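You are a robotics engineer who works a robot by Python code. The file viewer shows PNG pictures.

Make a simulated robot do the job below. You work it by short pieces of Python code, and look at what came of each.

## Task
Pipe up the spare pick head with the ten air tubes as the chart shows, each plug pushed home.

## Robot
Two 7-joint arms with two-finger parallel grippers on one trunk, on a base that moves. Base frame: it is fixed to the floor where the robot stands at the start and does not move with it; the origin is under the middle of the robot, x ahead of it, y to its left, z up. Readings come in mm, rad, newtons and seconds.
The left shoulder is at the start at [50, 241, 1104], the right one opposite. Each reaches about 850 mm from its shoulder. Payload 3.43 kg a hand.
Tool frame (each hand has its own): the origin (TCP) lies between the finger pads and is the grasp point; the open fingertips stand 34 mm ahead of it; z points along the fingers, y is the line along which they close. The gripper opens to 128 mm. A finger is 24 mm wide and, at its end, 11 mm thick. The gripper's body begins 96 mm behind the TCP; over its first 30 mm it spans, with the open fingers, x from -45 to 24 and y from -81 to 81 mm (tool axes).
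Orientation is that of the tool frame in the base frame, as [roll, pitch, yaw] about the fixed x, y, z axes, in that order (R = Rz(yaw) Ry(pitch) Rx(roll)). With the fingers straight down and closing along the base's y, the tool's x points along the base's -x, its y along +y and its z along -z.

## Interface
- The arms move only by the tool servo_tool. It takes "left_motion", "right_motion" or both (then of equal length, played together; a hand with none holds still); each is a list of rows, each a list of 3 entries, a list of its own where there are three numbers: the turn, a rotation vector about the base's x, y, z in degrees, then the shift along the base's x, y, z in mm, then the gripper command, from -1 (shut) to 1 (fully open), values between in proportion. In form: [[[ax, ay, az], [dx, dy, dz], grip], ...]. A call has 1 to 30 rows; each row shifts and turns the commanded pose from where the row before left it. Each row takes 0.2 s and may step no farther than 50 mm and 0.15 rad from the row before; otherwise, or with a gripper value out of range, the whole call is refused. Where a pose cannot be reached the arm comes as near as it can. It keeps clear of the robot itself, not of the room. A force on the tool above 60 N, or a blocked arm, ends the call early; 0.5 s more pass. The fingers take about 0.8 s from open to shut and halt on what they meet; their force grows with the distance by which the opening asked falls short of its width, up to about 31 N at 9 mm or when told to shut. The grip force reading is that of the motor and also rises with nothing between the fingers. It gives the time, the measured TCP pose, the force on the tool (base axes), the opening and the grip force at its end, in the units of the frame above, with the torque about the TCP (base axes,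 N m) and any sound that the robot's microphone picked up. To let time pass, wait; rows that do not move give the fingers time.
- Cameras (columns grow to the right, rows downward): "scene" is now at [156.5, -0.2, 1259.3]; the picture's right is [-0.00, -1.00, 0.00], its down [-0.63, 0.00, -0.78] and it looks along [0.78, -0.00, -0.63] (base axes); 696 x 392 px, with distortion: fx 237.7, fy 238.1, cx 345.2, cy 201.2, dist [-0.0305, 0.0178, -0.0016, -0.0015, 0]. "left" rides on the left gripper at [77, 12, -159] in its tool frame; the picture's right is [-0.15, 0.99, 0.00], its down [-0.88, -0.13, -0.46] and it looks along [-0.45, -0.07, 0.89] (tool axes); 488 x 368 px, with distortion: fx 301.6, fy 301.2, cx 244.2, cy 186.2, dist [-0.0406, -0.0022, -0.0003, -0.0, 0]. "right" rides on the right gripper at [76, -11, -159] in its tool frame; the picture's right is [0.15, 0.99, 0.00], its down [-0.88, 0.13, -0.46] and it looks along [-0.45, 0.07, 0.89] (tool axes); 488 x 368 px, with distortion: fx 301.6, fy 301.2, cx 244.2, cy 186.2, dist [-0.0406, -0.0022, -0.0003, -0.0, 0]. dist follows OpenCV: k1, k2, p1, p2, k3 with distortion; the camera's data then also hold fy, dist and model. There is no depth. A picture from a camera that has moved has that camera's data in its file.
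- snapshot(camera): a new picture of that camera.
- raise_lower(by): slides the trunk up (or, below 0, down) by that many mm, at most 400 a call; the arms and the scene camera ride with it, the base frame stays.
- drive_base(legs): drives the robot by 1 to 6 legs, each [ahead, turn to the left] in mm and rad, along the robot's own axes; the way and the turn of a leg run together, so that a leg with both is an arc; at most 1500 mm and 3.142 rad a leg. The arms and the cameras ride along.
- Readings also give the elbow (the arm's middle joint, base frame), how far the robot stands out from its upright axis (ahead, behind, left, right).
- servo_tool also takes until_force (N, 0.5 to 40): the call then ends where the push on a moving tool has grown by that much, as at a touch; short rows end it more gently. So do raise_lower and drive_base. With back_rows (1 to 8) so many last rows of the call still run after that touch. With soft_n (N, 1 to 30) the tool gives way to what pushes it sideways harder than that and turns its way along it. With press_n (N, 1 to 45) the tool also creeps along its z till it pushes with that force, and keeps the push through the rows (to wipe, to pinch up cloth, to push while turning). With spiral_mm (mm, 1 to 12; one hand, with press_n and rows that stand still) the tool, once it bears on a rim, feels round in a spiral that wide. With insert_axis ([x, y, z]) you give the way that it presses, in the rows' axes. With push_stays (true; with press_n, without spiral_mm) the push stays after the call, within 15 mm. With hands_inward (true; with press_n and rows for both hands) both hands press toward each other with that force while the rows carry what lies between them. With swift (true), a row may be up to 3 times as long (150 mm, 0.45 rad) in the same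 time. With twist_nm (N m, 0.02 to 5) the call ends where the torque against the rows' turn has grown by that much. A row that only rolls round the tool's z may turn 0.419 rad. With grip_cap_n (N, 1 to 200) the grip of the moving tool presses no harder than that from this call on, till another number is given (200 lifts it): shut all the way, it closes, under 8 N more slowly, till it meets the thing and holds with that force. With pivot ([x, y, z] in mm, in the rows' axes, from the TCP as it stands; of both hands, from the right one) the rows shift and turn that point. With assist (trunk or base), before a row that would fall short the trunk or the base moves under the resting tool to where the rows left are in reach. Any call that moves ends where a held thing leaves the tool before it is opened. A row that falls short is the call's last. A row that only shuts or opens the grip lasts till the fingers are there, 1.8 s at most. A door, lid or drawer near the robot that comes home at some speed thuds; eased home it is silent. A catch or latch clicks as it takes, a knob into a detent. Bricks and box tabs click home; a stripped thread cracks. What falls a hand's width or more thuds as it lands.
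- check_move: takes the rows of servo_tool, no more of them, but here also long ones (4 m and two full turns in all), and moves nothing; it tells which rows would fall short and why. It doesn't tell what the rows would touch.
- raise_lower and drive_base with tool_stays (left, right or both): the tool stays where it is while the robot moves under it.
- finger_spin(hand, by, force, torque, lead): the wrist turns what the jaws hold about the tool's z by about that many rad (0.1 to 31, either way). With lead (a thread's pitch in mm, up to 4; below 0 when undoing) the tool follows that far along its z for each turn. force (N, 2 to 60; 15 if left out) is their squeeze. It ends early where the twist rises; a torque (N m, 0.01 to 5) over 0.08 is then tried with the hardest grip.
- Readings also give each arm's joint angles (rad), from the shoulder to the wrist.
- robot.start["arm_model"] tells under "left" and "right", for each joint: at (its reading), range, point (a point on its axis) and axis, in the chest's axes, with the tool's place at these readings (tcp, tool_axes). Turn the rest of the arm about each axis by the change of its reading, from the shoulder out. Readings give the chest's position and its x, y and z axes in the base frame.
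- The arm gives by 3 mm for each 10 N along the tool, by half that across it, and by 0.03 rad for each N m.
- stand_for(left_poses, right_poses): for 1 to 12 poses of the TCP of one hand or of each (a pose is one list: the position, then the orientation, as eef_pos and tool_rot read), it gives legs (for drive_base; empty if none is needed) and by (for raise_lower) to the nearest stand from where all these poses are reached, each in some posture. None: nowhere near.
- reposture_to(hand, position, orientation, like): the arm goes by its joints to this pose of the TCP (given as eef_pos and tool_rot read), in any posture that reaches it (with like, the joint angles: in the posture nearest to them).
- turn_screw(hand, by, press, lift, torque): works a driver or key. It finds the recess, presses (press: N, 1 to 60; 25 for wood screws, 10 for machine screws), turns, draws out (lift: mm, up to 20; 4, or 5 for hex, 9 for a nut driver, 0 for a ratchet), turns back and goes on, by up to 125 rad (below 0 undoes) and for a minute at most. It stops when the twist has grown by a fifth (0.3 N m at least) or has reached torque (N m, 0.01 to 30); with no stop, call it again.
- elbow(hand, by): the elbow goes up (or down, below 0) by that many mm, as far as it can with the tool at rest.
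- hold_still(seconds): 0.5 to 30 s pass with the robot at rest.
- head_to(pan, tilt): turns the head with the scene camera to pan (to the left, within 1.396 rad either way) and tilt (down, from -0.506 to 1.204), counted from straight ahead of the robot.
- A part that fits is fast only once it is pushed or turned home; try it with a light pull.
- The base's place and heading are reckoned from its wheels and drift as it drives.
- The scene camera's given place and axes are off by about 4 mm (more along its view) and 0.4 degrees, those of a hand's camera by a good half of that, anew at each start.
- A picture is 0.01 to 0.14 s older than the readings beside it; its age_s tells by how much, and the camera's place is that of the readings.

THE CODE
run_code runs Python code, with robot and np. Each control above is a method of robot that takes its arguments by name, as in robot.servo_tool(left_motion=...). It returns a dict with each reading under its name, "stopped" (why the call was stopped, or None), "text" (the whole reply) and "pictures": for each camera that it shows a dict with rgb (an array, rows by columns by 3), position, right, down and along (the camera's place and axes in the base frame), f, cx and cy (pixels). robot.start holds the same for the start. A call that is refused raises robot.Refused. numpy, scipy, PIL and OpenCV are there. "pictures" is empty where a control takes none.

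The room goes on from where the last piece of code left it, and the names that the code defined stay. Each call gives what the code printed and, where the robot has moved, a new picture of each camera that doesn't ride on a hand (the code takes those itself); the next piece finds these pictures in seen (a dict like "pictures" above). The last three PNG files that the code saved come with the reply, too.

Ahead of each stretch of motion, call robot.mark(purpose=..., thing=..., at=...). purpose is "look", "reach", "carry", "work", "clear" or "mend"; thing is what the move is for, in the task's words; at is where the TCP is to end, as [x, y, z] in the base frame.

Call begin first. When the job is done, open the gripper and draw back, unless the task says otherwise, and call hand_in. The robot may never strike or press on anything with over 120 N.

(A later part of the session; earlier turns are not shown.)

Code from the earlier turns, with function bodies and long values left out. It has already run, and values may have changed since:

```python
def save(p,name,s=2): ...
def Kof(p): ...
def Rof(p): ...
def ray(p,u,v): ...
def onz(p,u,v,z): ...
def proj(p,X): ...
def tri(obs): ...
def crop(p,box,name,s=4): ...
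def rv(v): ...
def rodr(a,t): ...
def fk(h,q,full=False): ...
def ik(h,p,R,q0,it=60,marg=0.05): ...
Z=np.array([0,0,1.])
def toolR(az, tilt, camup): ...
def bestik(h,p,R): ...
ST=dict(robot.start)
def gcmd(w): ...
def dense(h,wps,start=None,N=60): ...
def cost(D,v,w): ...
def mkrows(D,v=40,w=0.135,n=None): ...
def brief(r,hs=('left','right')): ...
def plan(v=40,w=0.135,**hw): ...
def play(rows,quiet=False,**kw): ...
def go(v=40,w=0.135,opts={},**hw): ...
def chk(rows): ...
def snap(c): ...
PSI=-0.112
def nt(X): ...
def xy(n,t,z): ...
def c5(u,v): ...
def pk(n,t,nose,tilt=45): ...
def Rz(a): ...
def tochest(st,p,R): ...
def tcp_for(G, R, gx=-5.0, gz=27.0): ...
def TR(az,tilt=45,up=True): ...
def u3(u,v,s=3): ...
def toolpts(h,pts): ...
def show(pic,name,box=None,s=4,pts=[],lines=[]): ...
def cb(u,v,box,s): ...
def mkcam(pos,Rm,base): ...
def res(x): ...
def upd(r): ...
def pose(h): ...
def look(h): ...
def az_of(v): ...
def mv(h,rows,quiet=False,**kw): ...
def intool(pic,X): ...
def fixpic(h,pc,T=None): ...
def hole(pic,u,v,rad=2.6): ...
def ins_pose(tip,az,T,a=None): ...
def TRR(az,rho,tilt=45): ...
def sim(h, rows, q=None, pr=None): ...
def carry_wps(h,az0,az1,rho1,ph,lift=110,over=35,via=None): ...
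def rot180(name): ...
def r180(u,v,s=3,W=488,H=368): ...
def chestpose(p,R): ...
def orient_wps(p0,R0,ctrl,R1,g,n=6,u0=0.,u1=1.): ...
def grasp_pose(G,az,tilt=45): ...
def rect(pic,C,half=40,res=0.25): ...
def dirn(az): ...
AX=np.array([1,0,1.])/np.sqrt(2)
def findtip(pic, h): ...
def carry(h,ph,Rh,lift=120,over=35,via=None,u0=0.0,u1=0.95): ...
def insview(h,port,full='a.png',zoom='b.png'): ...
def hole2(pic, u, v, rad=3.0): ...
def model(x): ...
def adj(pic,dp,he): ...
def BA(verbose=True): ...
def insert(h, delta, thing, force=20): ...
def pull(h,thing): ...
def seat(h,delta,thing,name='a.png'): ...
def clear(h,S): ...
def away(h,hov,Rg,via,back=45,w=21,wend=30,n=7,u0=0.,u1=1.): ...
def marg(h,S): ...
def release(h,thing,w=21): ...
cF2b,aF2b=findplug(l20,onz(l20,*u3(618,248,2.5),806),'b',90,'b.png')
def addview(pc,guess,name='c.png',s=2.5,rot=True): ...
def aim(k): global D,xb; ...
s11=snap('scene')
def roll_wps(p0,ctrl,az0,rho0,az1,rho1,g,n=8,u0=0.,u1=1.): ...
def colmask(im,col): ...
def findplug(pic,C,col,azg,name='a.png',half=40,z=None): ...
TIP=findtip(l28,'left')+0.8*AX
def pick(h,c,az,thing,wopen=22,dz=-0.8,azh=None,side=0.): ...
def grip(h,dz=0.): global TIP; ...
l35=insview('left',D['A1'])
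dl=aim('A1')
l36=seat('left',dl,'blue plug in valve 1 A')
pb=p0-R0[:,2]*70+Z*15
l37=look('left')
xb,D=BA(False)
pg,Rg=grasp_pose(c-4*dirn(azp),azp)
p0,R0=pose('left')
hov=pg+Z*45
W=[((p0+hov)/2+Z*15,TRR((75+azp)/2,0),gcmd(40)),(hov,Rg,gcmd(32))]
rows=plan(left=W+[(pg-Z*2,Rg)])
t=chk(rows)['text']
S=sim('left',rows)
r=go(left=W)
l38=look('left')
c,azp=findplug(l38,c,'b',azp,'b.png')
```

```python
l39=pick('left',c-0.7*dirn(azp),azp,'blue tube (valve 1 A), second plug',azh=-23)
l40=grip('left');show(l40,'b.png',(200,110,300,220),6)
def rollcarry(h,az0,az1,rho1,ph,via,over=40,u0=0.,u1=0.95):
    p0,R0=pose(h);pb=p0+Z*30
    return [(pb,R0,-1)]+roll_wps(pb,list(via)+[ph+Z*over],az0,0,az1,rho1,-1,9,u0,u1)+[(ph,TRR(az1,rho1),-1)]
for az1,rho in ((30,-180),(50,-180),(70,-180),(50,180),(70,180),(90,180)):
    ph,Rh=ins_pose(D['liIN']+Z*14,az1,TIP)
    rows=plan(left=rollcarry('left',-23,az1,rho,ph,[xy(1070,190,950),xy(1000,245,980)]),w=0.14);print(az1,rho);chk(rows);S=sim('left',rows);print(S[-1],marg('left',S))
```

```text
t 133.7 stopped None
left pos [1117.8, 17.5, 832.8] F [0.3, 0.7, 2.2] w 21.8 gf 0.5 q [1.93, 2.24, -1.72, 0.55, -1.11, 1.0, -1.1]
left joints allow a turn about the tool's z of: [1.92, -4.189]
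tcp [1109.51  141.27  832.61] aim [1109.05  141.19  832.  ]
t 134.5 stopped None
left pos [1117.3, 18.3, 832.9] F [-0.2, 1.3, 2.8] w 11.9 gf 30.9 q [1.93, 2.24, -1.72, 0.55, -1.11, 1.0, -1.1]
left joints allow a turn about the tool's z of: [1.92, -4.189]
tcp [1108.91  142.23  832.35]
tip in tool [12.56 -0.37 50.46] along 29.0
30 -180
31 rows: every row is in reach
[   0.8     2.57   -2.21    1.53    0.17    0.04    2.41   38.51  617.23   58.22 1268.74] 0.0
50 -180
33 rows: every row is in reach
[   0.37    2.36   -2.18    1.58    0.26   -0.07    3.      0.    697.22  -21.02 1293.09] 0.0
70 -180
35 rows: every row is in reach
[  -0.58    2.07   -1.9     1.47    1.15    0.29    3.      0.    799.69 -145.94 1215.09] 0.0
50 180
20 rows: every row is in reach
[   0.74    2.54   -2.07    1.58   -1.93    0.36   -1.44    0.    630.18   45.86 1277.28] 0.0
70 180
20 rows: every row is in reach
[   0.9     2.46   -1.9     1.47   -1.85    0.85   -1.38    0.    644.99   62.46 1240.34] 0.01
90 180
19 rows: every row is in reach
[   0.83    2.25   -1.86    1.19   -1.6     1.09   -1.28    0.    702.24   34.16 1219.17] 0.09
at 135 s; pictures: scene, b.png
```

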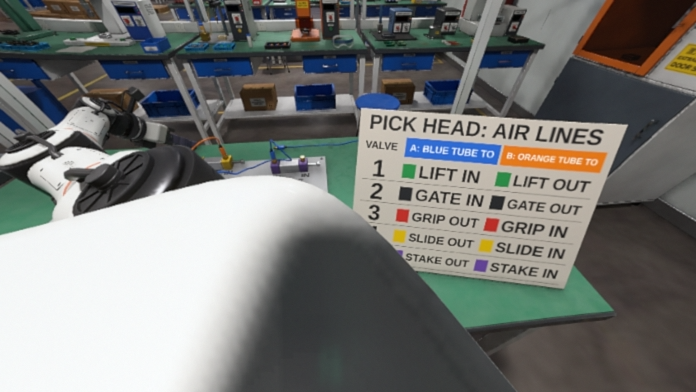

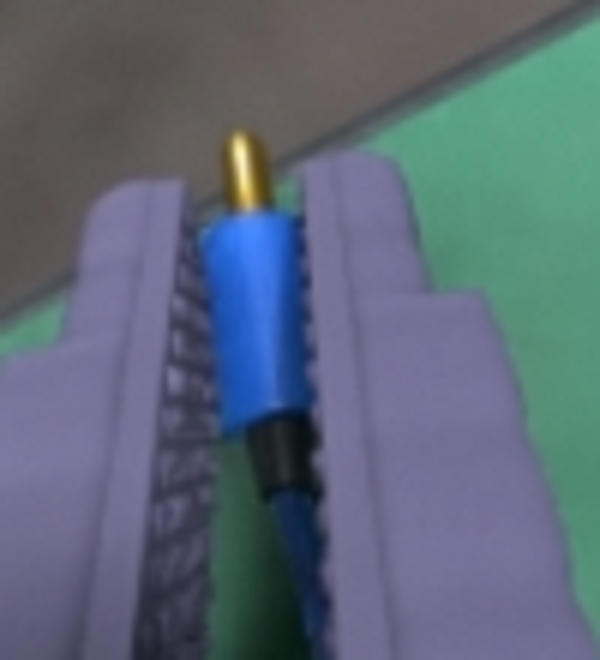

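```python
ph,Rh=ins_pose(D['liIN']+Z*14,82,TIP)
rows=plan(left=rollcarry('left',-23,82,180,ph,[xy(1070,190,950),xy(1000,245,980)]),w=0.14);t=chk(rows)['text']
assert 'every row' in t
robot.mark(purpose='carry',thing='blue tube plug to LIFT IN',at=[float(x) for x in ph])
r=play(rows)
l41=insview('left',D['liIN'])
```

```text
19 rows: every row is in reach
t 138.8 stopped None
left pos [981.1, 150.8, 913.0] F [0.6, -0.3, 0.2] w 11.9 gf 30.7 q [0.86, 2.35, -1.87, 1.33, -1.73, 1.0, -1.29]
left joints allow a turn about the tool's z of: [1.571, -4.887]
dis [0.81 1.44 1.75] tip [962.13 287.12 868.7 ] port [962.36 287.2  854.61]
at 139 s; pictures: scene, a.png, b.png
```

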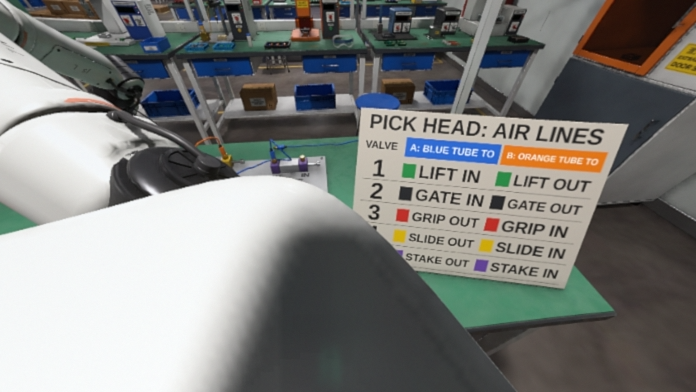

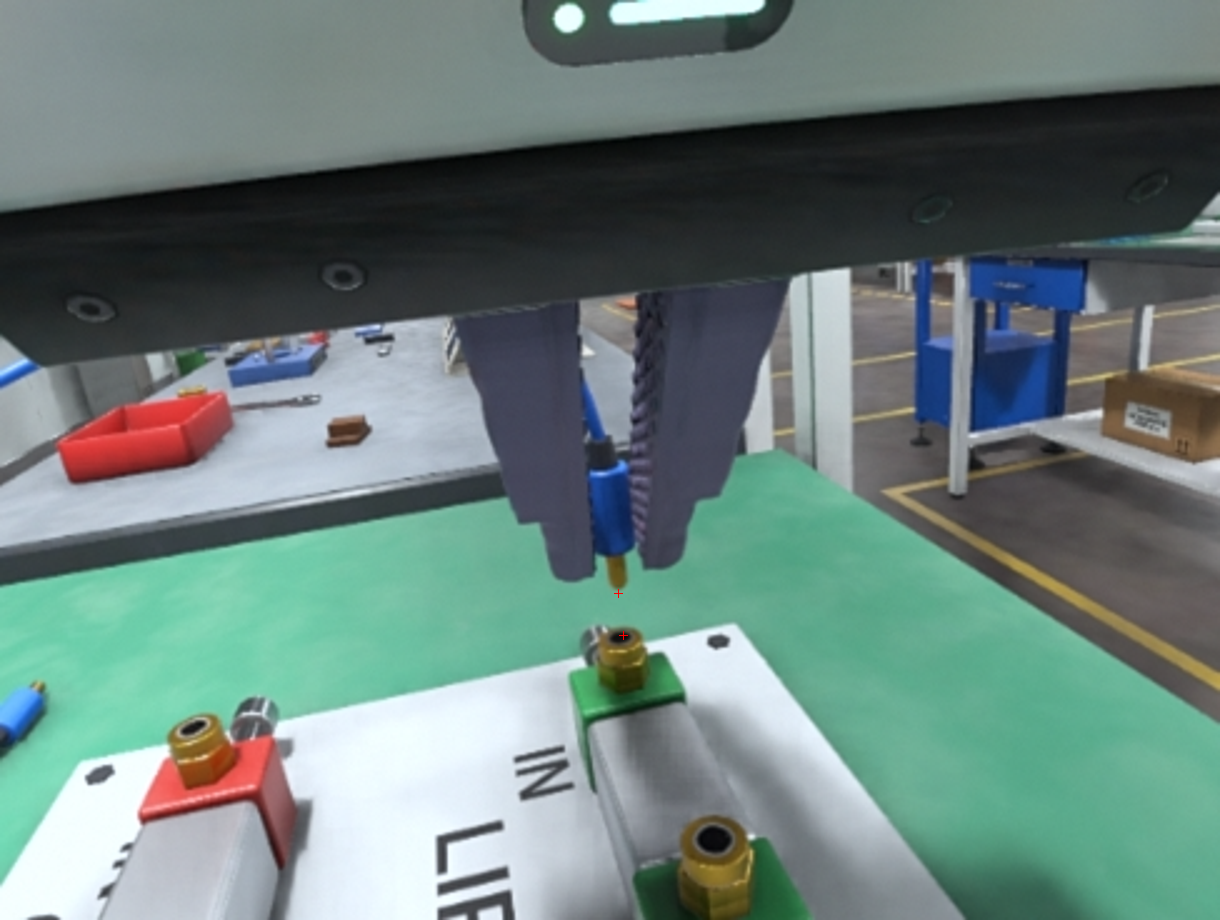

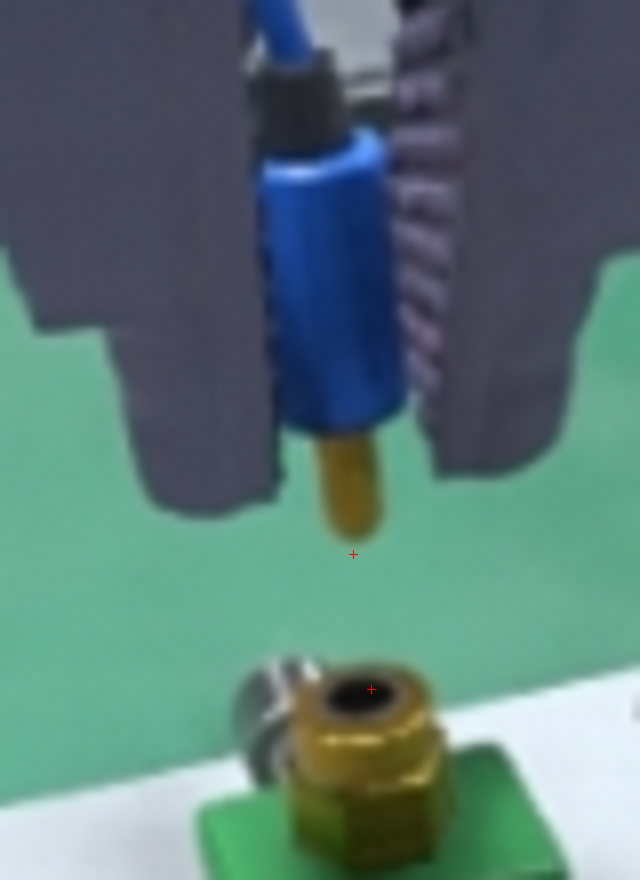

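```python
TIP=TIP-1.0*AX
addview(l41,dict(liIN=(620,637),liOUT=(714,839),grIN=(196,728)))
dl=aim('liIN')
assert np.linalg.norm(dl[:2])<5
l42=seat('left',dl,'blue plug in LIFT IN')
```

```text
grid [840.28  24.85  -0.02  33.98  36.08 858.2  854.46  80.27] view [ 0.61 -0.44 -0.06] [0.04 0.05 0.03] px [0.25 0.2  0.15] hole - tip [ -0.5    0.9  -15.18]
F [0.2, 0.3, -1.0] None
t 143.4 stopped stopped in row 2 (left hand): it sank and bears again, or is held from two sides; the commanded pose is now the measured one
left pos [980.9, 150.8, 881.7] F [-1.7, -1.7, 3.7] w 11.8 gf 31.2 q [0.85, 2.26, -1.96, 1.34, -1.81, 0.96, -1.12]
left joints allow a turn about the tool's z of: [1.92, -4.712] | the left tool went since the first touch: [-0.1, -1.3, -10.1] | heard: snap | stopped in row 2 (left hand): it sank and bears again, or is held from two sides; the commanded pose is now the measured one
tip [962.12 289.7  839.21] tilt [ 3.67 -1.07  0.45]
pull F [-0.7, 1.4, -4.8] rose 0.9 None []
at 144 s; pictures: scene, c.png, a.png
```

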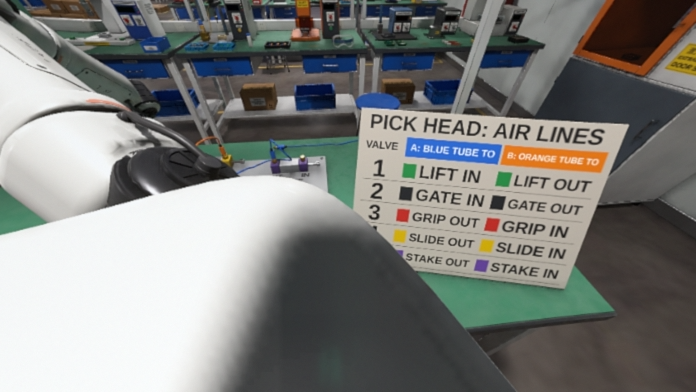

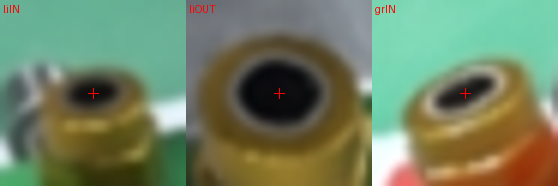

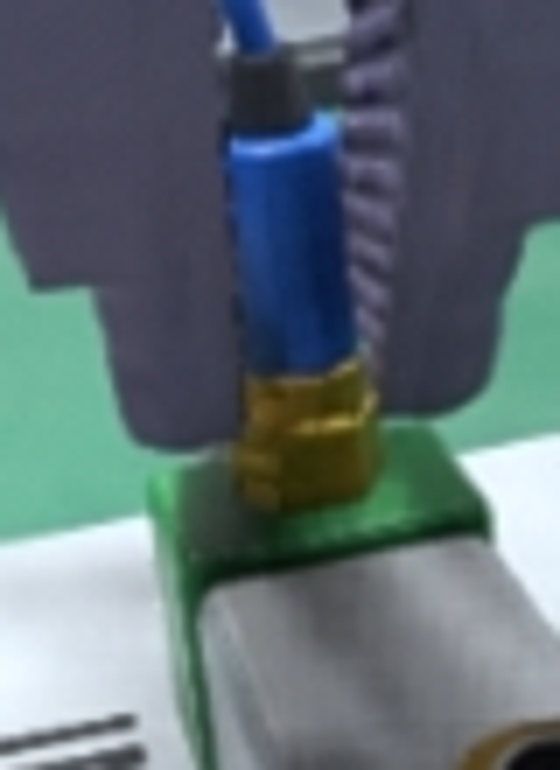

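```python
p0,R0=pose('left');pb=p0-R0[:,2]*50
for azh in (84,80,76):
    pg,Rg=grasp_pose(cF2b-4*dirn(91),azh);hov=pg+Z*75
    W=[(pb,R0,gcmd(21))]+roll_wps(pb,[xy(1010,170,975),xy(1060,40,1015),xy(1080,-110,985),hov],82,180,azh,0,gcmd(44),10,u0=0.12)
    rows=plan(left=W[:-1]+[W[-1],(pg-Z*2,Rg)],w=0.145);t=chk(rows)['text'];S=sim('left',rows);print(S[-1],marg('left',S),clear('left',S))
```

```text
28 rows: left hand would fall short: row 28 (row 28: joint 1 at its end (1 is at the shoulder); short by 17.0 mm and 0.0 rad; another posture of the arm reaches the last pose; with assist the robot looks for a place from which the rows are in reach)
[  -1.15    2.06    0.22    0.75   -1.3     1.46    2.19   64.13  820.21 -221.57 1143.81] 0.0 167
28 rows: every row is in reach
[  -1.15    1.98    0.3     0.86   -1.48    1.47    2.22   19.02  822.93 -202.6  1136.78] 0.0 176
27 rows: every row is in reach
[  -1.1     1.93    0.32    0.97   -1.61    1.48    2.23    0.    823.68 -184.36 1135.89] 0.05 185
at 144 s; pictures: scene
```

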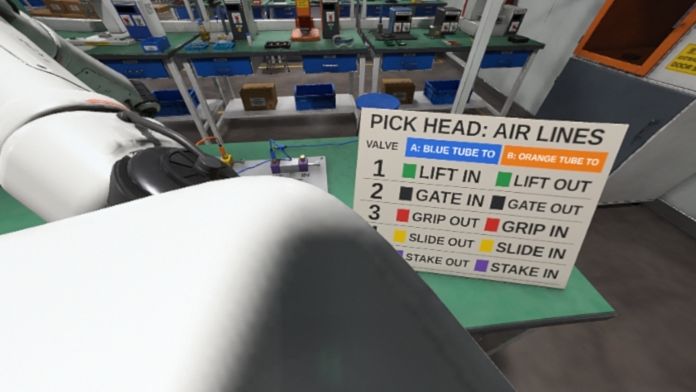

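```python
pg,Rg=grasp_pose(cF2b-4*dirn(91),79);hov=pg+Z*75
W=[(pb,R0,gcmd(21))]+roll_wps(pb,[xy(1010,170,975),xy(1060,40,1015),xy(1080,-110,985),hov],82,180,79,0,gcmd(44),10,u0=0.12)
release('left','blue plug in LIFT IN')
robot.mark(purpose='reach',thing='blue tube (valve 4 A), first plug',at=[float(x) for x in pg])
r=go(left=W,w=0.14)
l43=look('left');print(l43['dis'],nt(l43['tool'][0]),nt(r['left_elbow']))
show(l43,'a.png',None,2.5)
c,azp=findplug(l43,cF2b,'b',90,'b.png')
```

```text
t 151.7 stopped None
left pos [1058.1, -296.3, 908.9] F [-0.4, -0.4, -0.4] w 43.8 gf 0.0 q [-0.82, 1.95, 0.18, 0.95, -1.61, 1.62, 2.16]
left joints allow a turn about the tool's z of: [5.061, -0.873]
[ 0.52 -0.56 -0.42] [1084.87 -176.43  908.69] [ 813.12 -173.81 1168.2 ]
plug [1086.5 -160.5  806. ] az 92.0 (collar 85.5) size 26.3 x 14.5
at 152 s; pictures: scene, a.png, b.png
```

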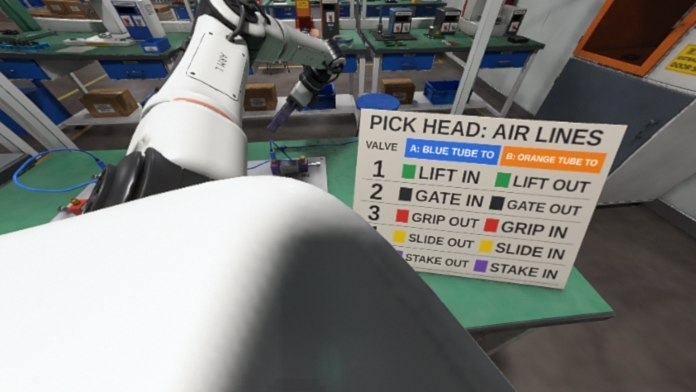

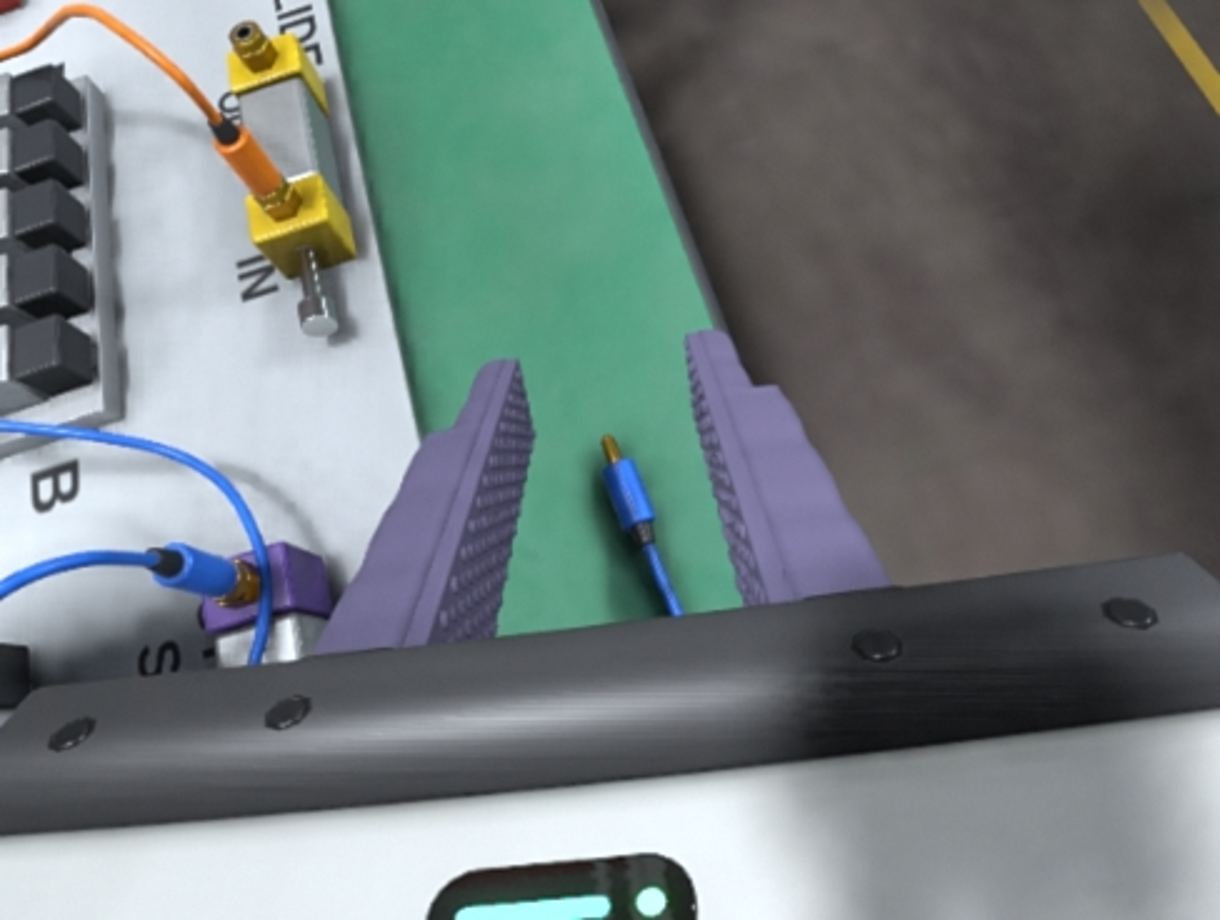

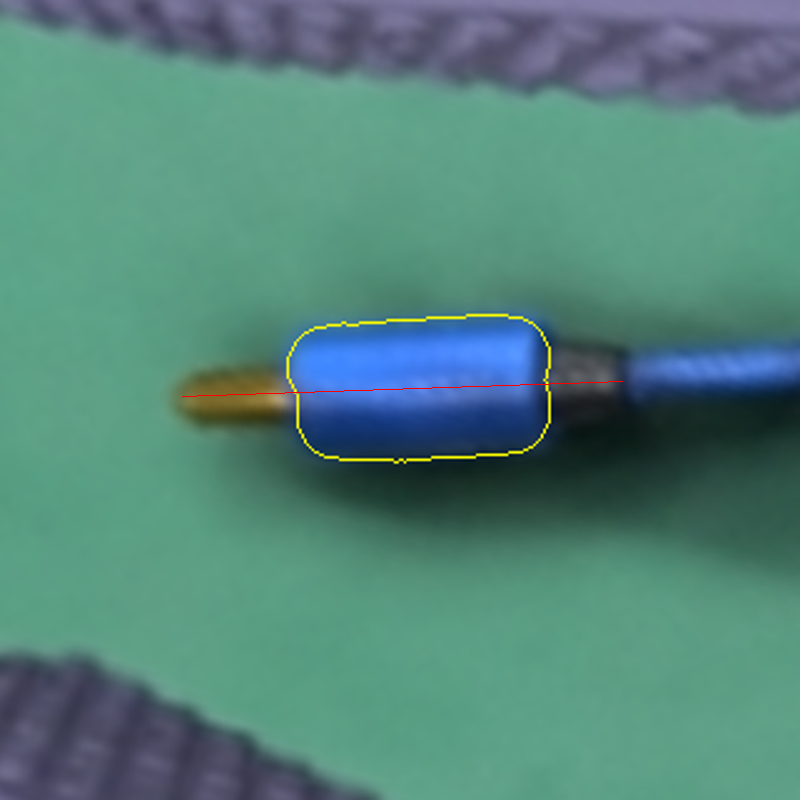

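```python
l44=pick('left',c,azp,'blue tube (valve 4 A), first plug',wopen=25,azh=79)
l45=grip('left');show(l45,'b.png',(200,110,300,220),6)
for az1 in (-30,-45,-60,-70):
    ph,Rh=ins_pose(D['slOUT']+Z*14,az1,TIP)
    rows=plan(left=carry('left',ph,Rh,via=[xy(1080,-80,920),xy(1060,40,965)]));print(az1);chk(rows);S=sim('left',rows);print(S[-1],marg('left',S))
for az1 in (45,60):
    ph,Rh=ins_pose(D['slOUT']+Z*14,az1,TIP)
    rows=plan(left=rollcarry('left',79,az1,180,ph,[xy(1080,-80,930),xy(1050,30,985)]),w=0.14);print(az1);chk(rows);S=sim('left',rows);print(S[-1],marg('left',S))
```

```text
t 153.2 stopped None
left pos [1054.9, -301.0, 833.0] F [-0.7, 0.7, 1.1] w 24.8 gf 0.2 q [-1.18, 2.01, 0.25, 0.86, -1.43, 1.45, 2.2]
left joints allow a turn about the tool's z of: [5.061, -0.698]
tcp [1082.51 -180.66  832.7 ] aim [1083.67 -179.76  832.  ]
t 153.9 stopped None
left pos [1054.9, -301.5, 833.2] F [0.6, 0.1, 0.2] w 11.9 gf 30.7 q [-1.17, 2.01, 0.25, 0.86, -1.43, 1.45, 2.2]
left joints allow a turn about the tool's z of: [5.061, -0.698]
tcp [1083.27 -181.44  833.01]
tip in tool [12.98  0.27 50.88] along 29.6
-30
18 rows: every row is in reach
[   1.27    2.57   -1.83    1.62   -0.57    0.65    2.09  195.19  603.62  106.48 1171.35] 0.0
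-45
17 rows: every row is in reach
[   1.46    2.57   -1.73    1.3    -0.66    1.03    1.89   95.57  601.15  114.07 1128.4 ] 0.0
-60
16 rows: every row is in reach
[   1.54    2.49   -1.69    0.93   -0.68    1.38    1.62    0.    622.66  107.97 1108.08] 0.07
-70
16 rows: every row is in reach
[   1.58    2.31   -1.68    0.6    -0.71    1.63    1.42    0.    673.14   83.8  1099.23] 0.25
45
29 rows: every row is in reach
[   0.45    2.48   -1.55    2.02   -2.1     0.75   -0.95    0.    672.32  -15.9  1311.78] 0.0
60
27 rows: every row is in reach
[   0.39    2.38   -1.42    1.89   -1.84    0.96   -0.93    0.    701.92  -30.67 1298.11] 0.1
at 154 s; pictures: scene, b.png
```

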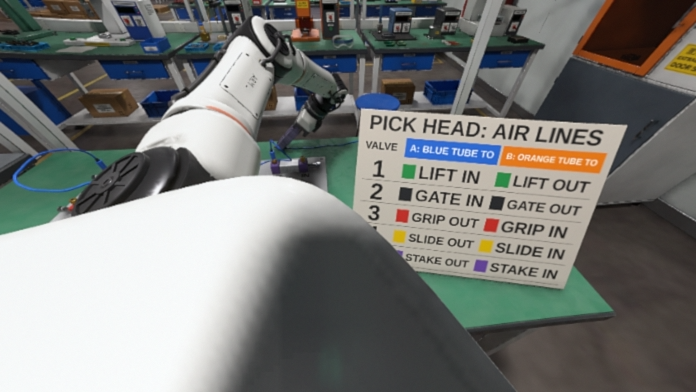

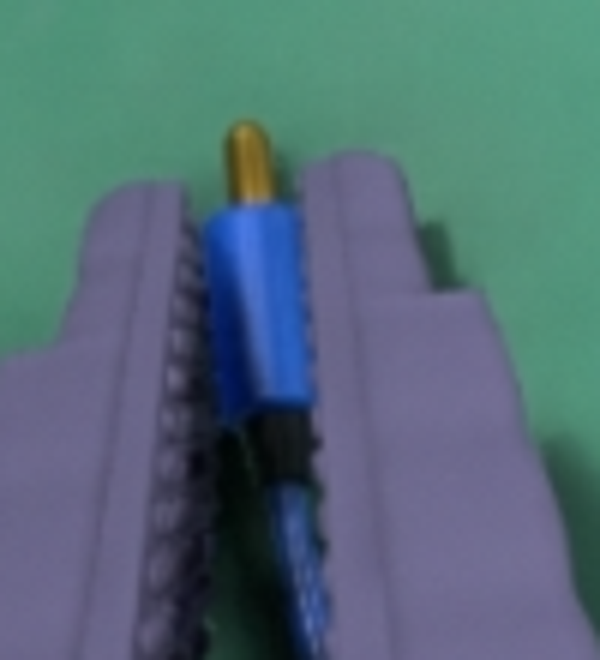

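```python
ph,Rh=ins_pose(D['slOUT']+Z*14,-65,TIP)
rows=plan(left=carry('left',ph,Rh,via=[xy(1082,-80,920),xy(1065,50,965)]));t=chk(rows)['text']
assert 'every row' in t
robot.mark(purpose='carry',thing='blue tube plug to SLIDE OUT',at=[float(x) for x in ph])
r=play(rows)
l46=insview('left',D['slOUT'])
s15=snap('scene');show(s15,'c.png',(150,80,380,200),6)
```

```text
16 rows: every row is in reach
t 158.0 stopped None
left pos [982.9, -21.5, 914.5] F [-0.3, 0.7, 0.3] w 11.8 gf 30.7 q [1.54, 2.42, -1.69, 0.79, -0.67, 1.5, 1.52]
left joints allow a turn about the tool's z of: [4.538, -1.571]
dis [ 3.49 -1.78 -0.64] tip [992.39  63.89 868.05] port [993.14  62.54 854.46]
at 158 s; pictures: scene, a.png, b.png, c.png
```

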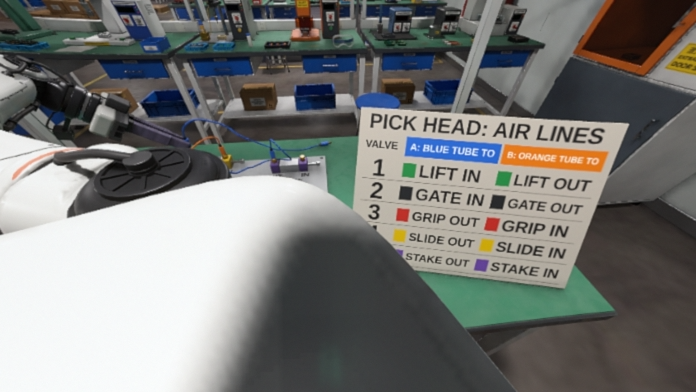

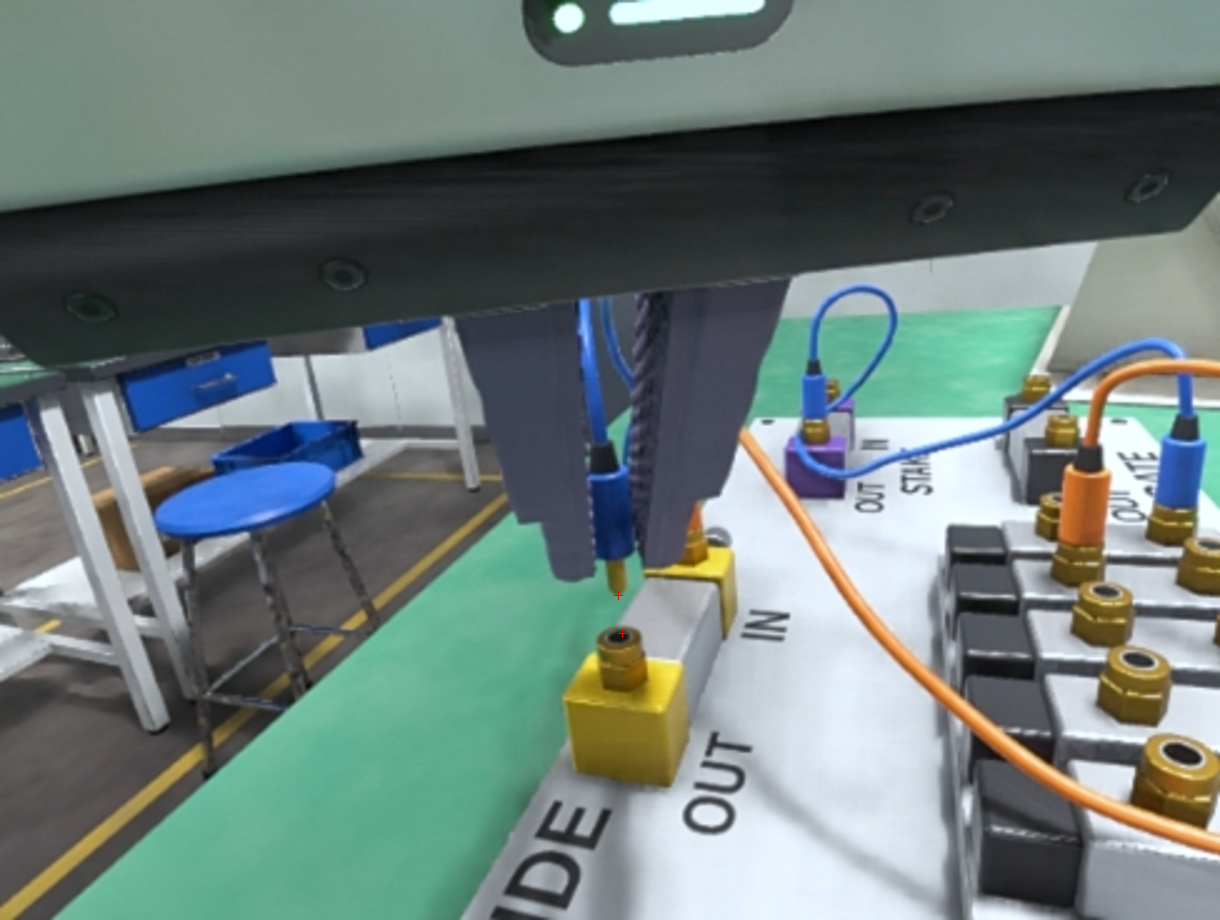

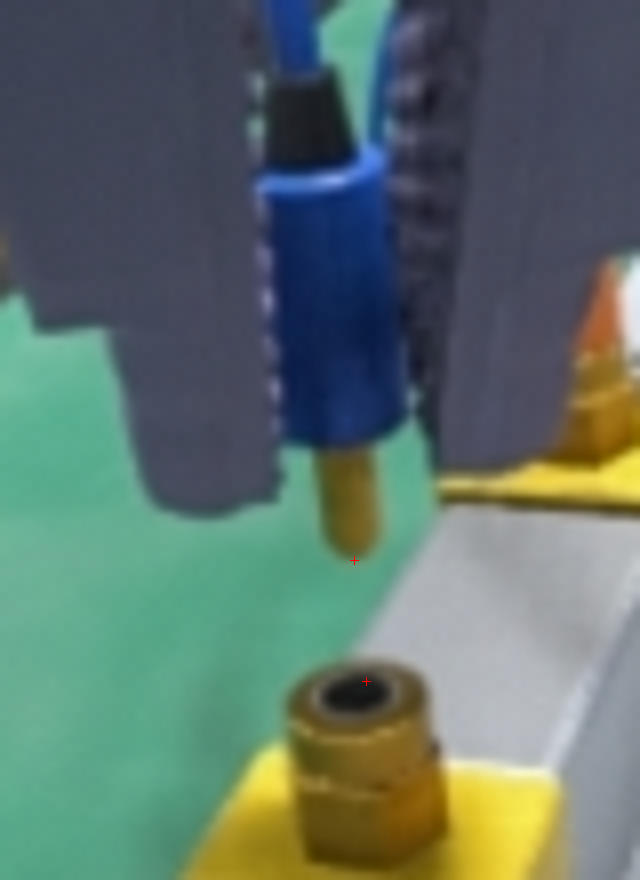

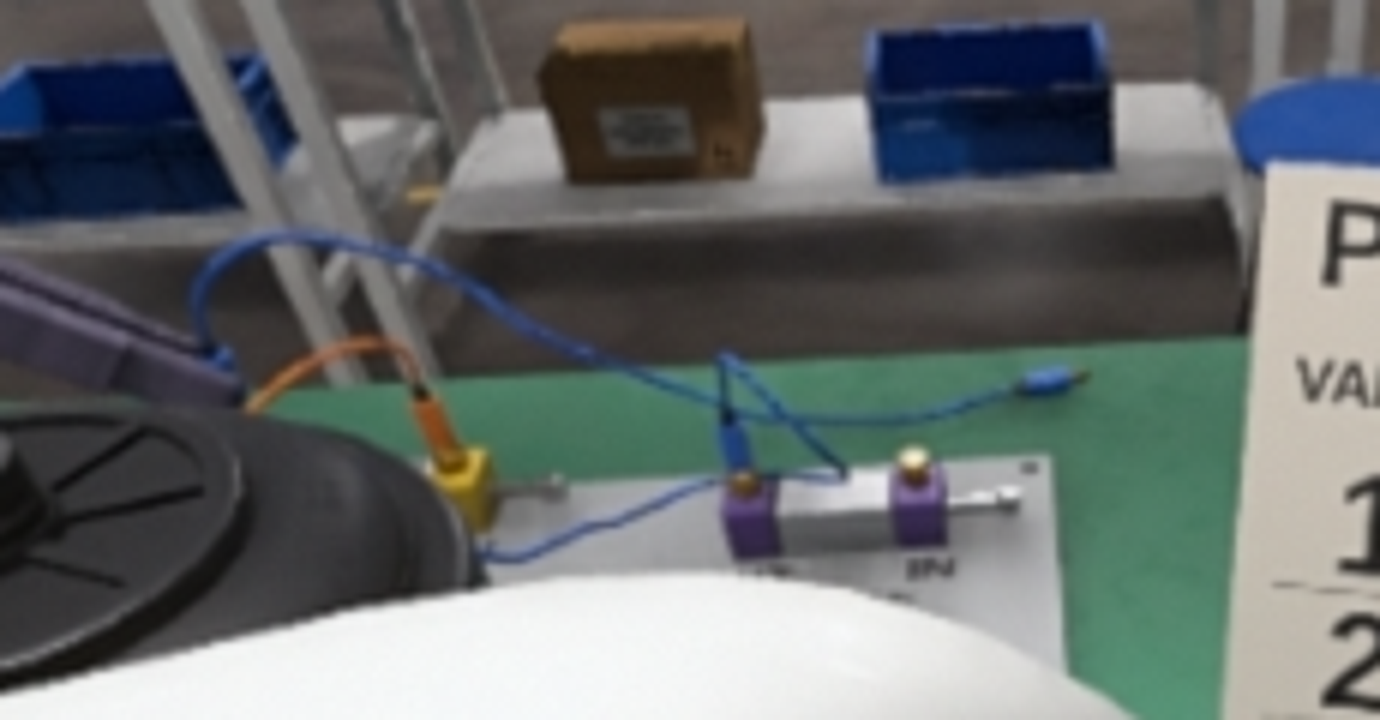

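```python
addview(l46,dict(slOUT=(619,636),B1=(1181,752),B2=(1138,660),B3=(1104,592)))
dl=aim('slOUT')
assert np.linalg.norm(dl[:2])<5
l47=seat('left',dl,'blue plug in SLIDE OUT')
est=onz(s15,*cb(1045,381,(150,80),6),806);print(nt(est),nt(onz(s11,*cb(1085,357,(200,100),7),806)))
```

```text
grid [840.37  24.89  -0.02  33.99  36.09 858.23 854.44  80.28] view [-0.8  -0.    0.42] [ 0.05 -0.01 -0.06] px [0.1  0.13 0.04 0.18] hole - tip [  1.6   -1.25 -14.08]
F [0.6, -0.2, -0.2] None
t 163.2 stopped stopped in row 2 (left hand): it sank and bears again, or is held from two sides; the commanded pose is now the measured one
left pos [983.8, -22.9, 882.9] F [-1.1, -0.4, 4.9] w 11.8 gf 30.8 q [1.67, 2.4, -1.76, 0.7, -0.66, 1.51, 1.43]
left joints allow a turn about the tool's z of: [4.538, -1.745] | the left tool went since the first touch: [-0.8, 1.9, -10.5] | heard: snap | stopped in row 2 (left hand): it sank and bears again, or is held from two sides; the commanded pose is now the measured one
tip [994.67  59.34 839.  ] tilt [-4.68 -1.81  0.07]
pull F [-1.6, -3.2, -4.9] rose 0.6 None []
[1083.82 -304.05  806.  ] [1028.59 -401.9   806.  ]
at 164 s; pictures: scene, c.png, a.png
```

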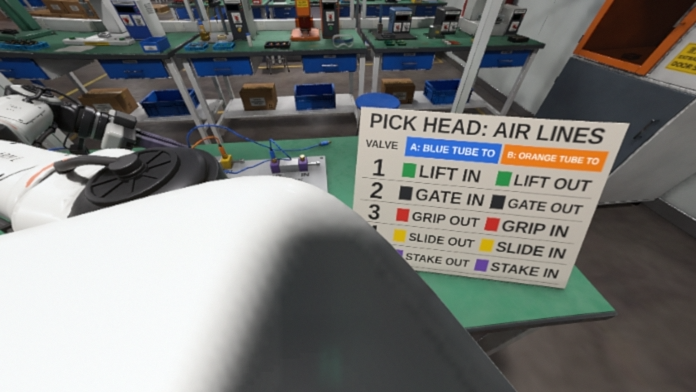

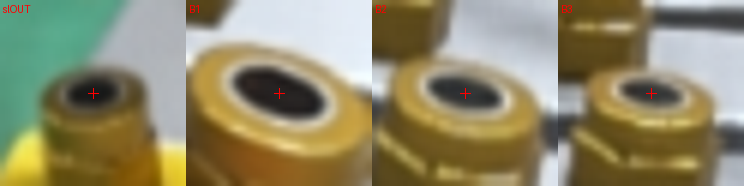

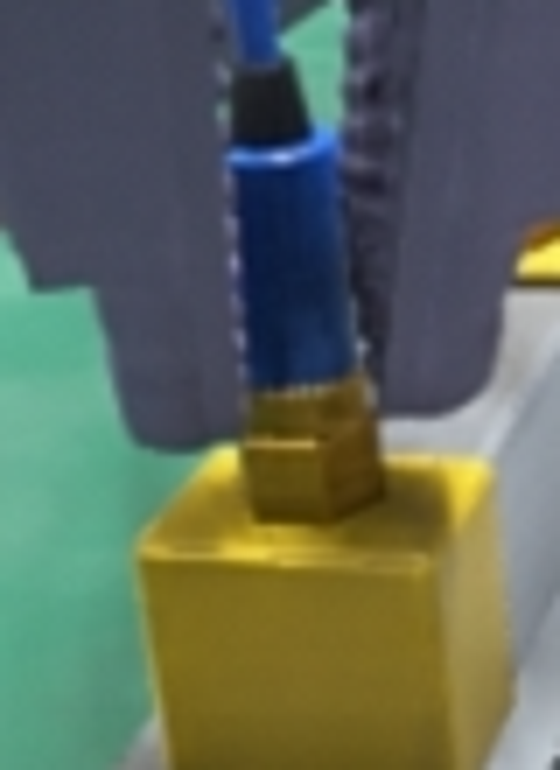

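```python
p0,R0=pose('left');pb=p0-R0[:,2]*45
pg,Rg=grasp_pose(xy(1088,-311,806),-80);hov=pg+Z*80
W=[(pb,R0,gcmd(21))]+roll_wps(pb,[xy(985,105,1000),xy(1030,-50,1025),xy(1075,-230,985),hov],-65,-180,-80,0,gcmd(50),10,u0=0.05)
rows=plan(left=W+[(pg,Rg)],w=0.145);t=chk(rows)['text'];S=sim('left',rows);print(S[-1],marg('left',S),clear('left',S))
assert 'every row' in t
release('left','blue plug in SLIDE OUT')
robot.mark(purpose='reach',thing='blue tube (valve 4 A), second plug',at=[float(x) for x in pg])
r=go(left=W,w=0.14)
l48=look('left');print(l48['dis'],nt(l48['tool'][0]),nt(r['left_elbow']))
show(l48,'a.png',None,2)
c,azp=findplug(l48,xy(1088,-315,806),'b',-80,'b.png')
```

```text
28 rows: every row is in reach
[   1.7     1.78   -2.04    1.     -0.6     0.95   -1.36    0.    785.29  -33.3  1085.13] 0.24 276
t 171.0 stopped None
left pos [1043.2, -413.2, 915.5] F [0.9, 0.0, 0.2] w 49.6 gf 0.1 q [1.56, 1.83, -1.63, 1.07, -0.84, 1.11, -1.14]
left joints allow a turn about the tool's z of: [1.92, -4.363]
[ 1.24 -1.51 -0.87] [1083.55 -294.7   915.07] [ 776.77  -18.8  1099.  ]
plug [1088.51 -312.03  806.  ] az -78.2 (collar -72.5) size 27.1 x 14.7
at 171 s; pictures: scene, a.png, b.png
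```

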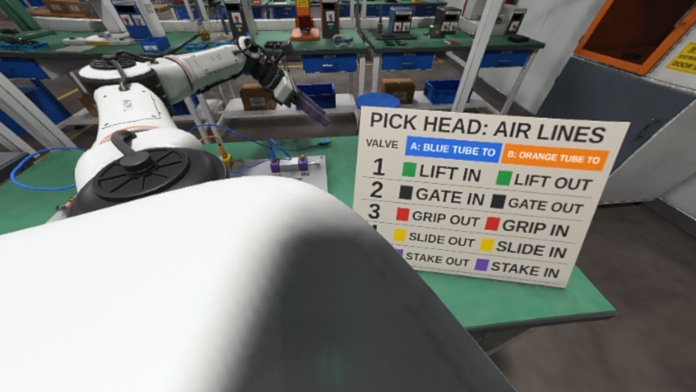

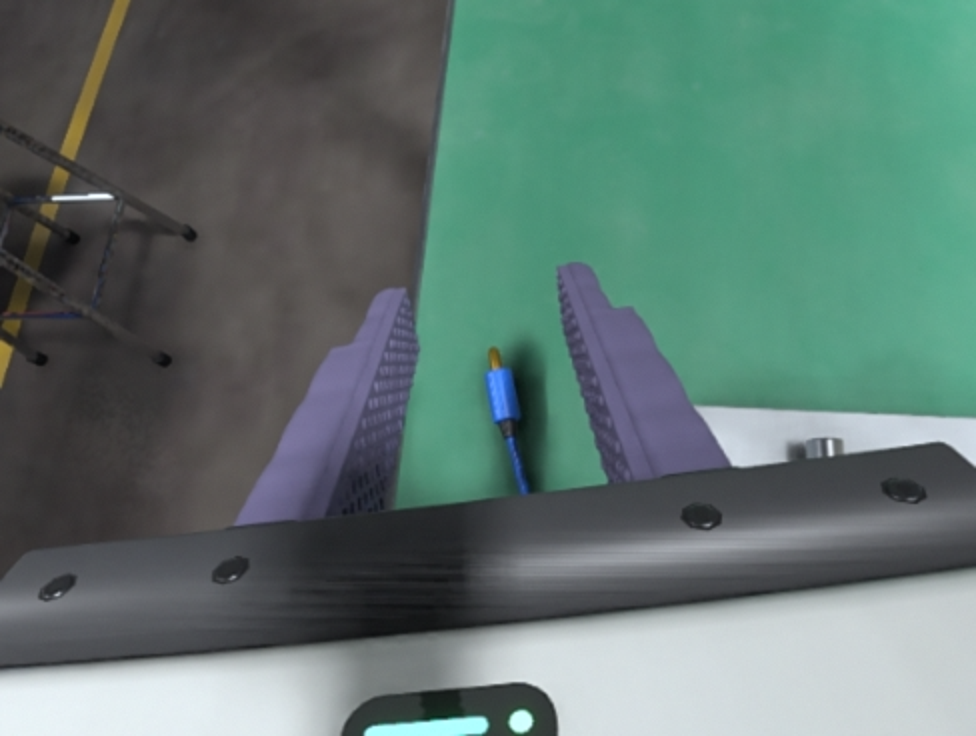

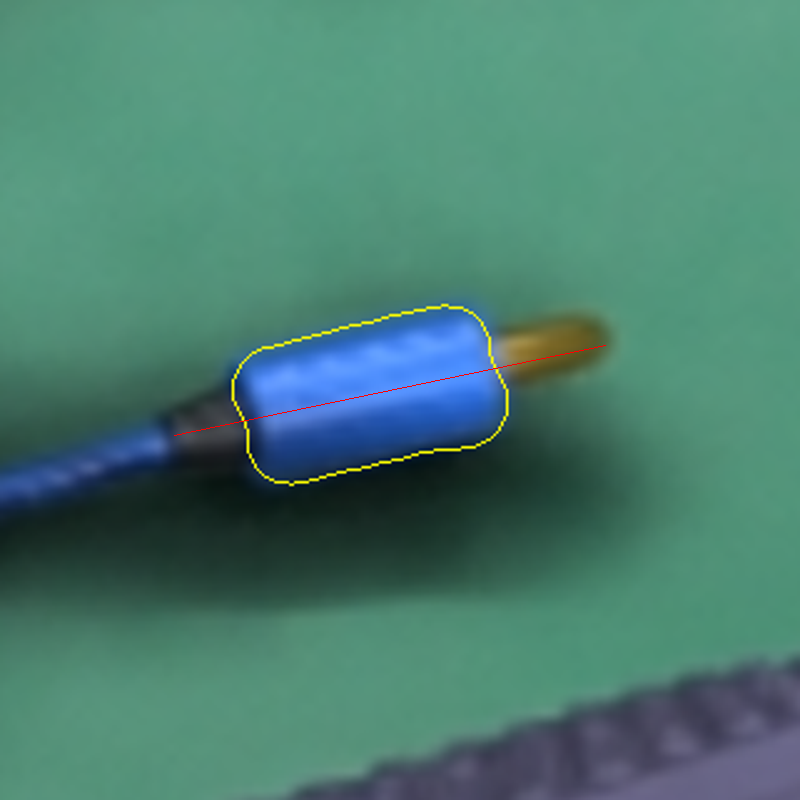

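```python
l49=pick('left',c,azp,'blue tube (valve 4 A), second plug',azh=-80)
l50=grip('left');show(l50,'b.png',(200,110,300,220),6)
def simdrive(h,q,pr,legs,dz=0):
    c=np.array(ST['chest position'],float);th=np.arctan2(ST['chest axes'][0][1],ST['chest axes'][0][0]);p,R=pr;out=[]
    for a,t in legs:
        for i in range(12):
            th+=t/24;c=c+a/12*np.array([np.cos(th),np.sin(th),0]);th+=t/24;Rb=Rz(th)
            q,e=ik(h,Rb.T@(p-c),Rb.T@R,q,10,0.0);out.append(np.r_[q,e,nt(c+Rb@fk(h,q,True)[2][3])])
    return np.array(out),c,th
def simat(h,rows,q,pr,c,th):
    old=ST['chest position'],ST['chest axes'];ST['chest position']=c;ST['chest axes']=Rz(th).T
    try: return sim(h,rows,q,pr)
    finally: ST['chest position'],ST['chest axes']=old
for azh,H in ((60,xy(990,-20,1020)),(30,xy(1000,-20,1020)),(10,xy(1020,-30,1020))):
    Rh=TR(azh,45,False);p0,R0=pose('left');pb=p0+Z*30
    W=[(pb,R0,-1)]+roll_wps(pb,[xy(1075,-230,950),xy(1050,-110,1015),H],-80,0,azh,180,-1,8)
    rows=plan(left=W);chk(rows);S=sim('left',rows);print(S[-1],marg('left',S))
    S2,c2,th2=simdrive('left',S[-1,:7],(H,Rh),[[-123,0.9]]);print(S2[[3,7,11]],nt(c2),np.degrees(th2-PSI))
    ph,R2=ins_pose(D['A4']+Z*14,0,TIP)
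    rows2={'left':mkrows(dense('left',orient_wps(H,Rh,[xy(860,-10,1010),ph+Z*40],R2,-1)+[(ph,R2,-1)],start=(H,Rh)))}
    S3=simat('left',rows2,S2[-1,:7],(H,Rh),c2,th2);print(S3[[2,5,-1]])
```

```text
t 172.9 stopped None
left pos [1044.5, -412.9, 831.7] F [-0.1, -0.5, -0.9] w 21.7 gf 0.1 q [1.67, 1.78, -2.02, 1.0, -0.58, 0.95, -1.37]
left joints allow a turn about the tool's z of: [1.745, -4.538]
tcp [1084.96 -293.86  832.3 ] aim [1084.99 -292.8   832.  ]
t 173.6 stopped None
left pos [1046.9, -411.5, 831.8] F [-0.5, 0.6, 0.5] w 11.6 gf 31.2 q [1.67, 1.78, -2.02, 1.0, -0.58, 0.95, -1.37]
left joints allow a turn about the tool's z of: [1.745, -4.538]
tcp [1086.25 -292.78  832.41]
tip in tool [12.56  0.21 50.46] along 29.0
19 rows: every row is in reach
[   0.61    2.41   -1.08    1.83   -1.74    1.43   -1.19    0.    677.87    4.51 1284.54] 0.15
[[  -0.13    2.03   -0.04    1.61   -1.83    1.72   -1.15    0.    714.73   62.28 1233.36]
 [  -0.93    2.54    0.54    1.09   -1.57    1.55   -1.27    0.    676.53   21.17 1241.67]
 [  -1.15    2.57    1.05    0.78   -1.8     1.64   -1.34  311.73  591.46  144.8  1200.46]] [ 183.98 -138.91 1100.  ] -17.95263441961515
[[  -1.15    2.57    1.15    1.19   -1.95    1.57   -1.45   92.63  590.94  144.13 1202.38]
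 [  -1.07    2.34    1.14    1.8    -2.04    1.46   -1.51    0.    565.19  211.85 1202.81]
 [  -1.15    2.12    1.02    2.12   -2.3     1.22   -1.54    0.31  541.14  268.39 1161.68]]
19 rows: every row is in reach
[   0.9     2.57   -1.25    2.01   -1.91    1.1    -1.64   10.65  619.13   61.29 1259.22] 0.0
[[   0.49    2.02   -0.55    1.87   -1.99    1.42   -1.54    0.    669.63  130.92 1217.38]
 [  -0.72    2.27    0.54    1.48   -1.83    1.29   -1.52    0.    655.41  113.38 1244.8 ]
 [  -1.15    2.57    1.05    0.86   -1.84    1.28   -1.77  194.94  591.45  144.78 1200.5 ]] [ 183.98 -138.91 1100.  ] -17.95263441961515
[[  -1.06    2.44    1.07    1.54   -1.97    1.31   -1.65    0.    573.89  183.72 1213.49]
 [  -0.99    2.15    1.01    2.08   -2.13    1.26   -1.6     0.    535.09  263.56 1191.99]
 [  -1.09    2.14    0.95    2.12   -2.29    1.19   -1.52    0.    540.83  265.17 1172.04]]
19 rows: every row is in reach
[   1.18    2.57   -1.3     1.96   -1.88    0.99   -2.14   22.37  606.8    95.08 1200.59] 0.0
[[   0.92    1.98   -0.86    1.87   -2.02    1.23   -1.95    0.    652.7   162.63 1177.26]
 [   1.08    1.02   -0.56    1.52   -2.57    1.65   -2.29    0.    679.3   131.22 1034.83]
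 [   1.43    0.38   -0.78    0.85   -2.73    1.4    -2.45    0.    615.29   81.16 1072.92]] [ 183.98 -138.91 1100.  ] -17.95263441961515
[[   1.22    0.61   -0.71    1.48   -2.64    1.66   -2.34    0.    595.87  156.96 1024.4 ]
 [   1.      0.79   -0.63    1.97   -2.55    1.8    -2.2     0.    560.95  215.54  991.7 ]
 [   0.77    0.87   -0.65    2.12   -2.63    1.68   -2.1     0.    525.58  245.63  961.56]]
at 174 s; pictures: scene, b.png
```

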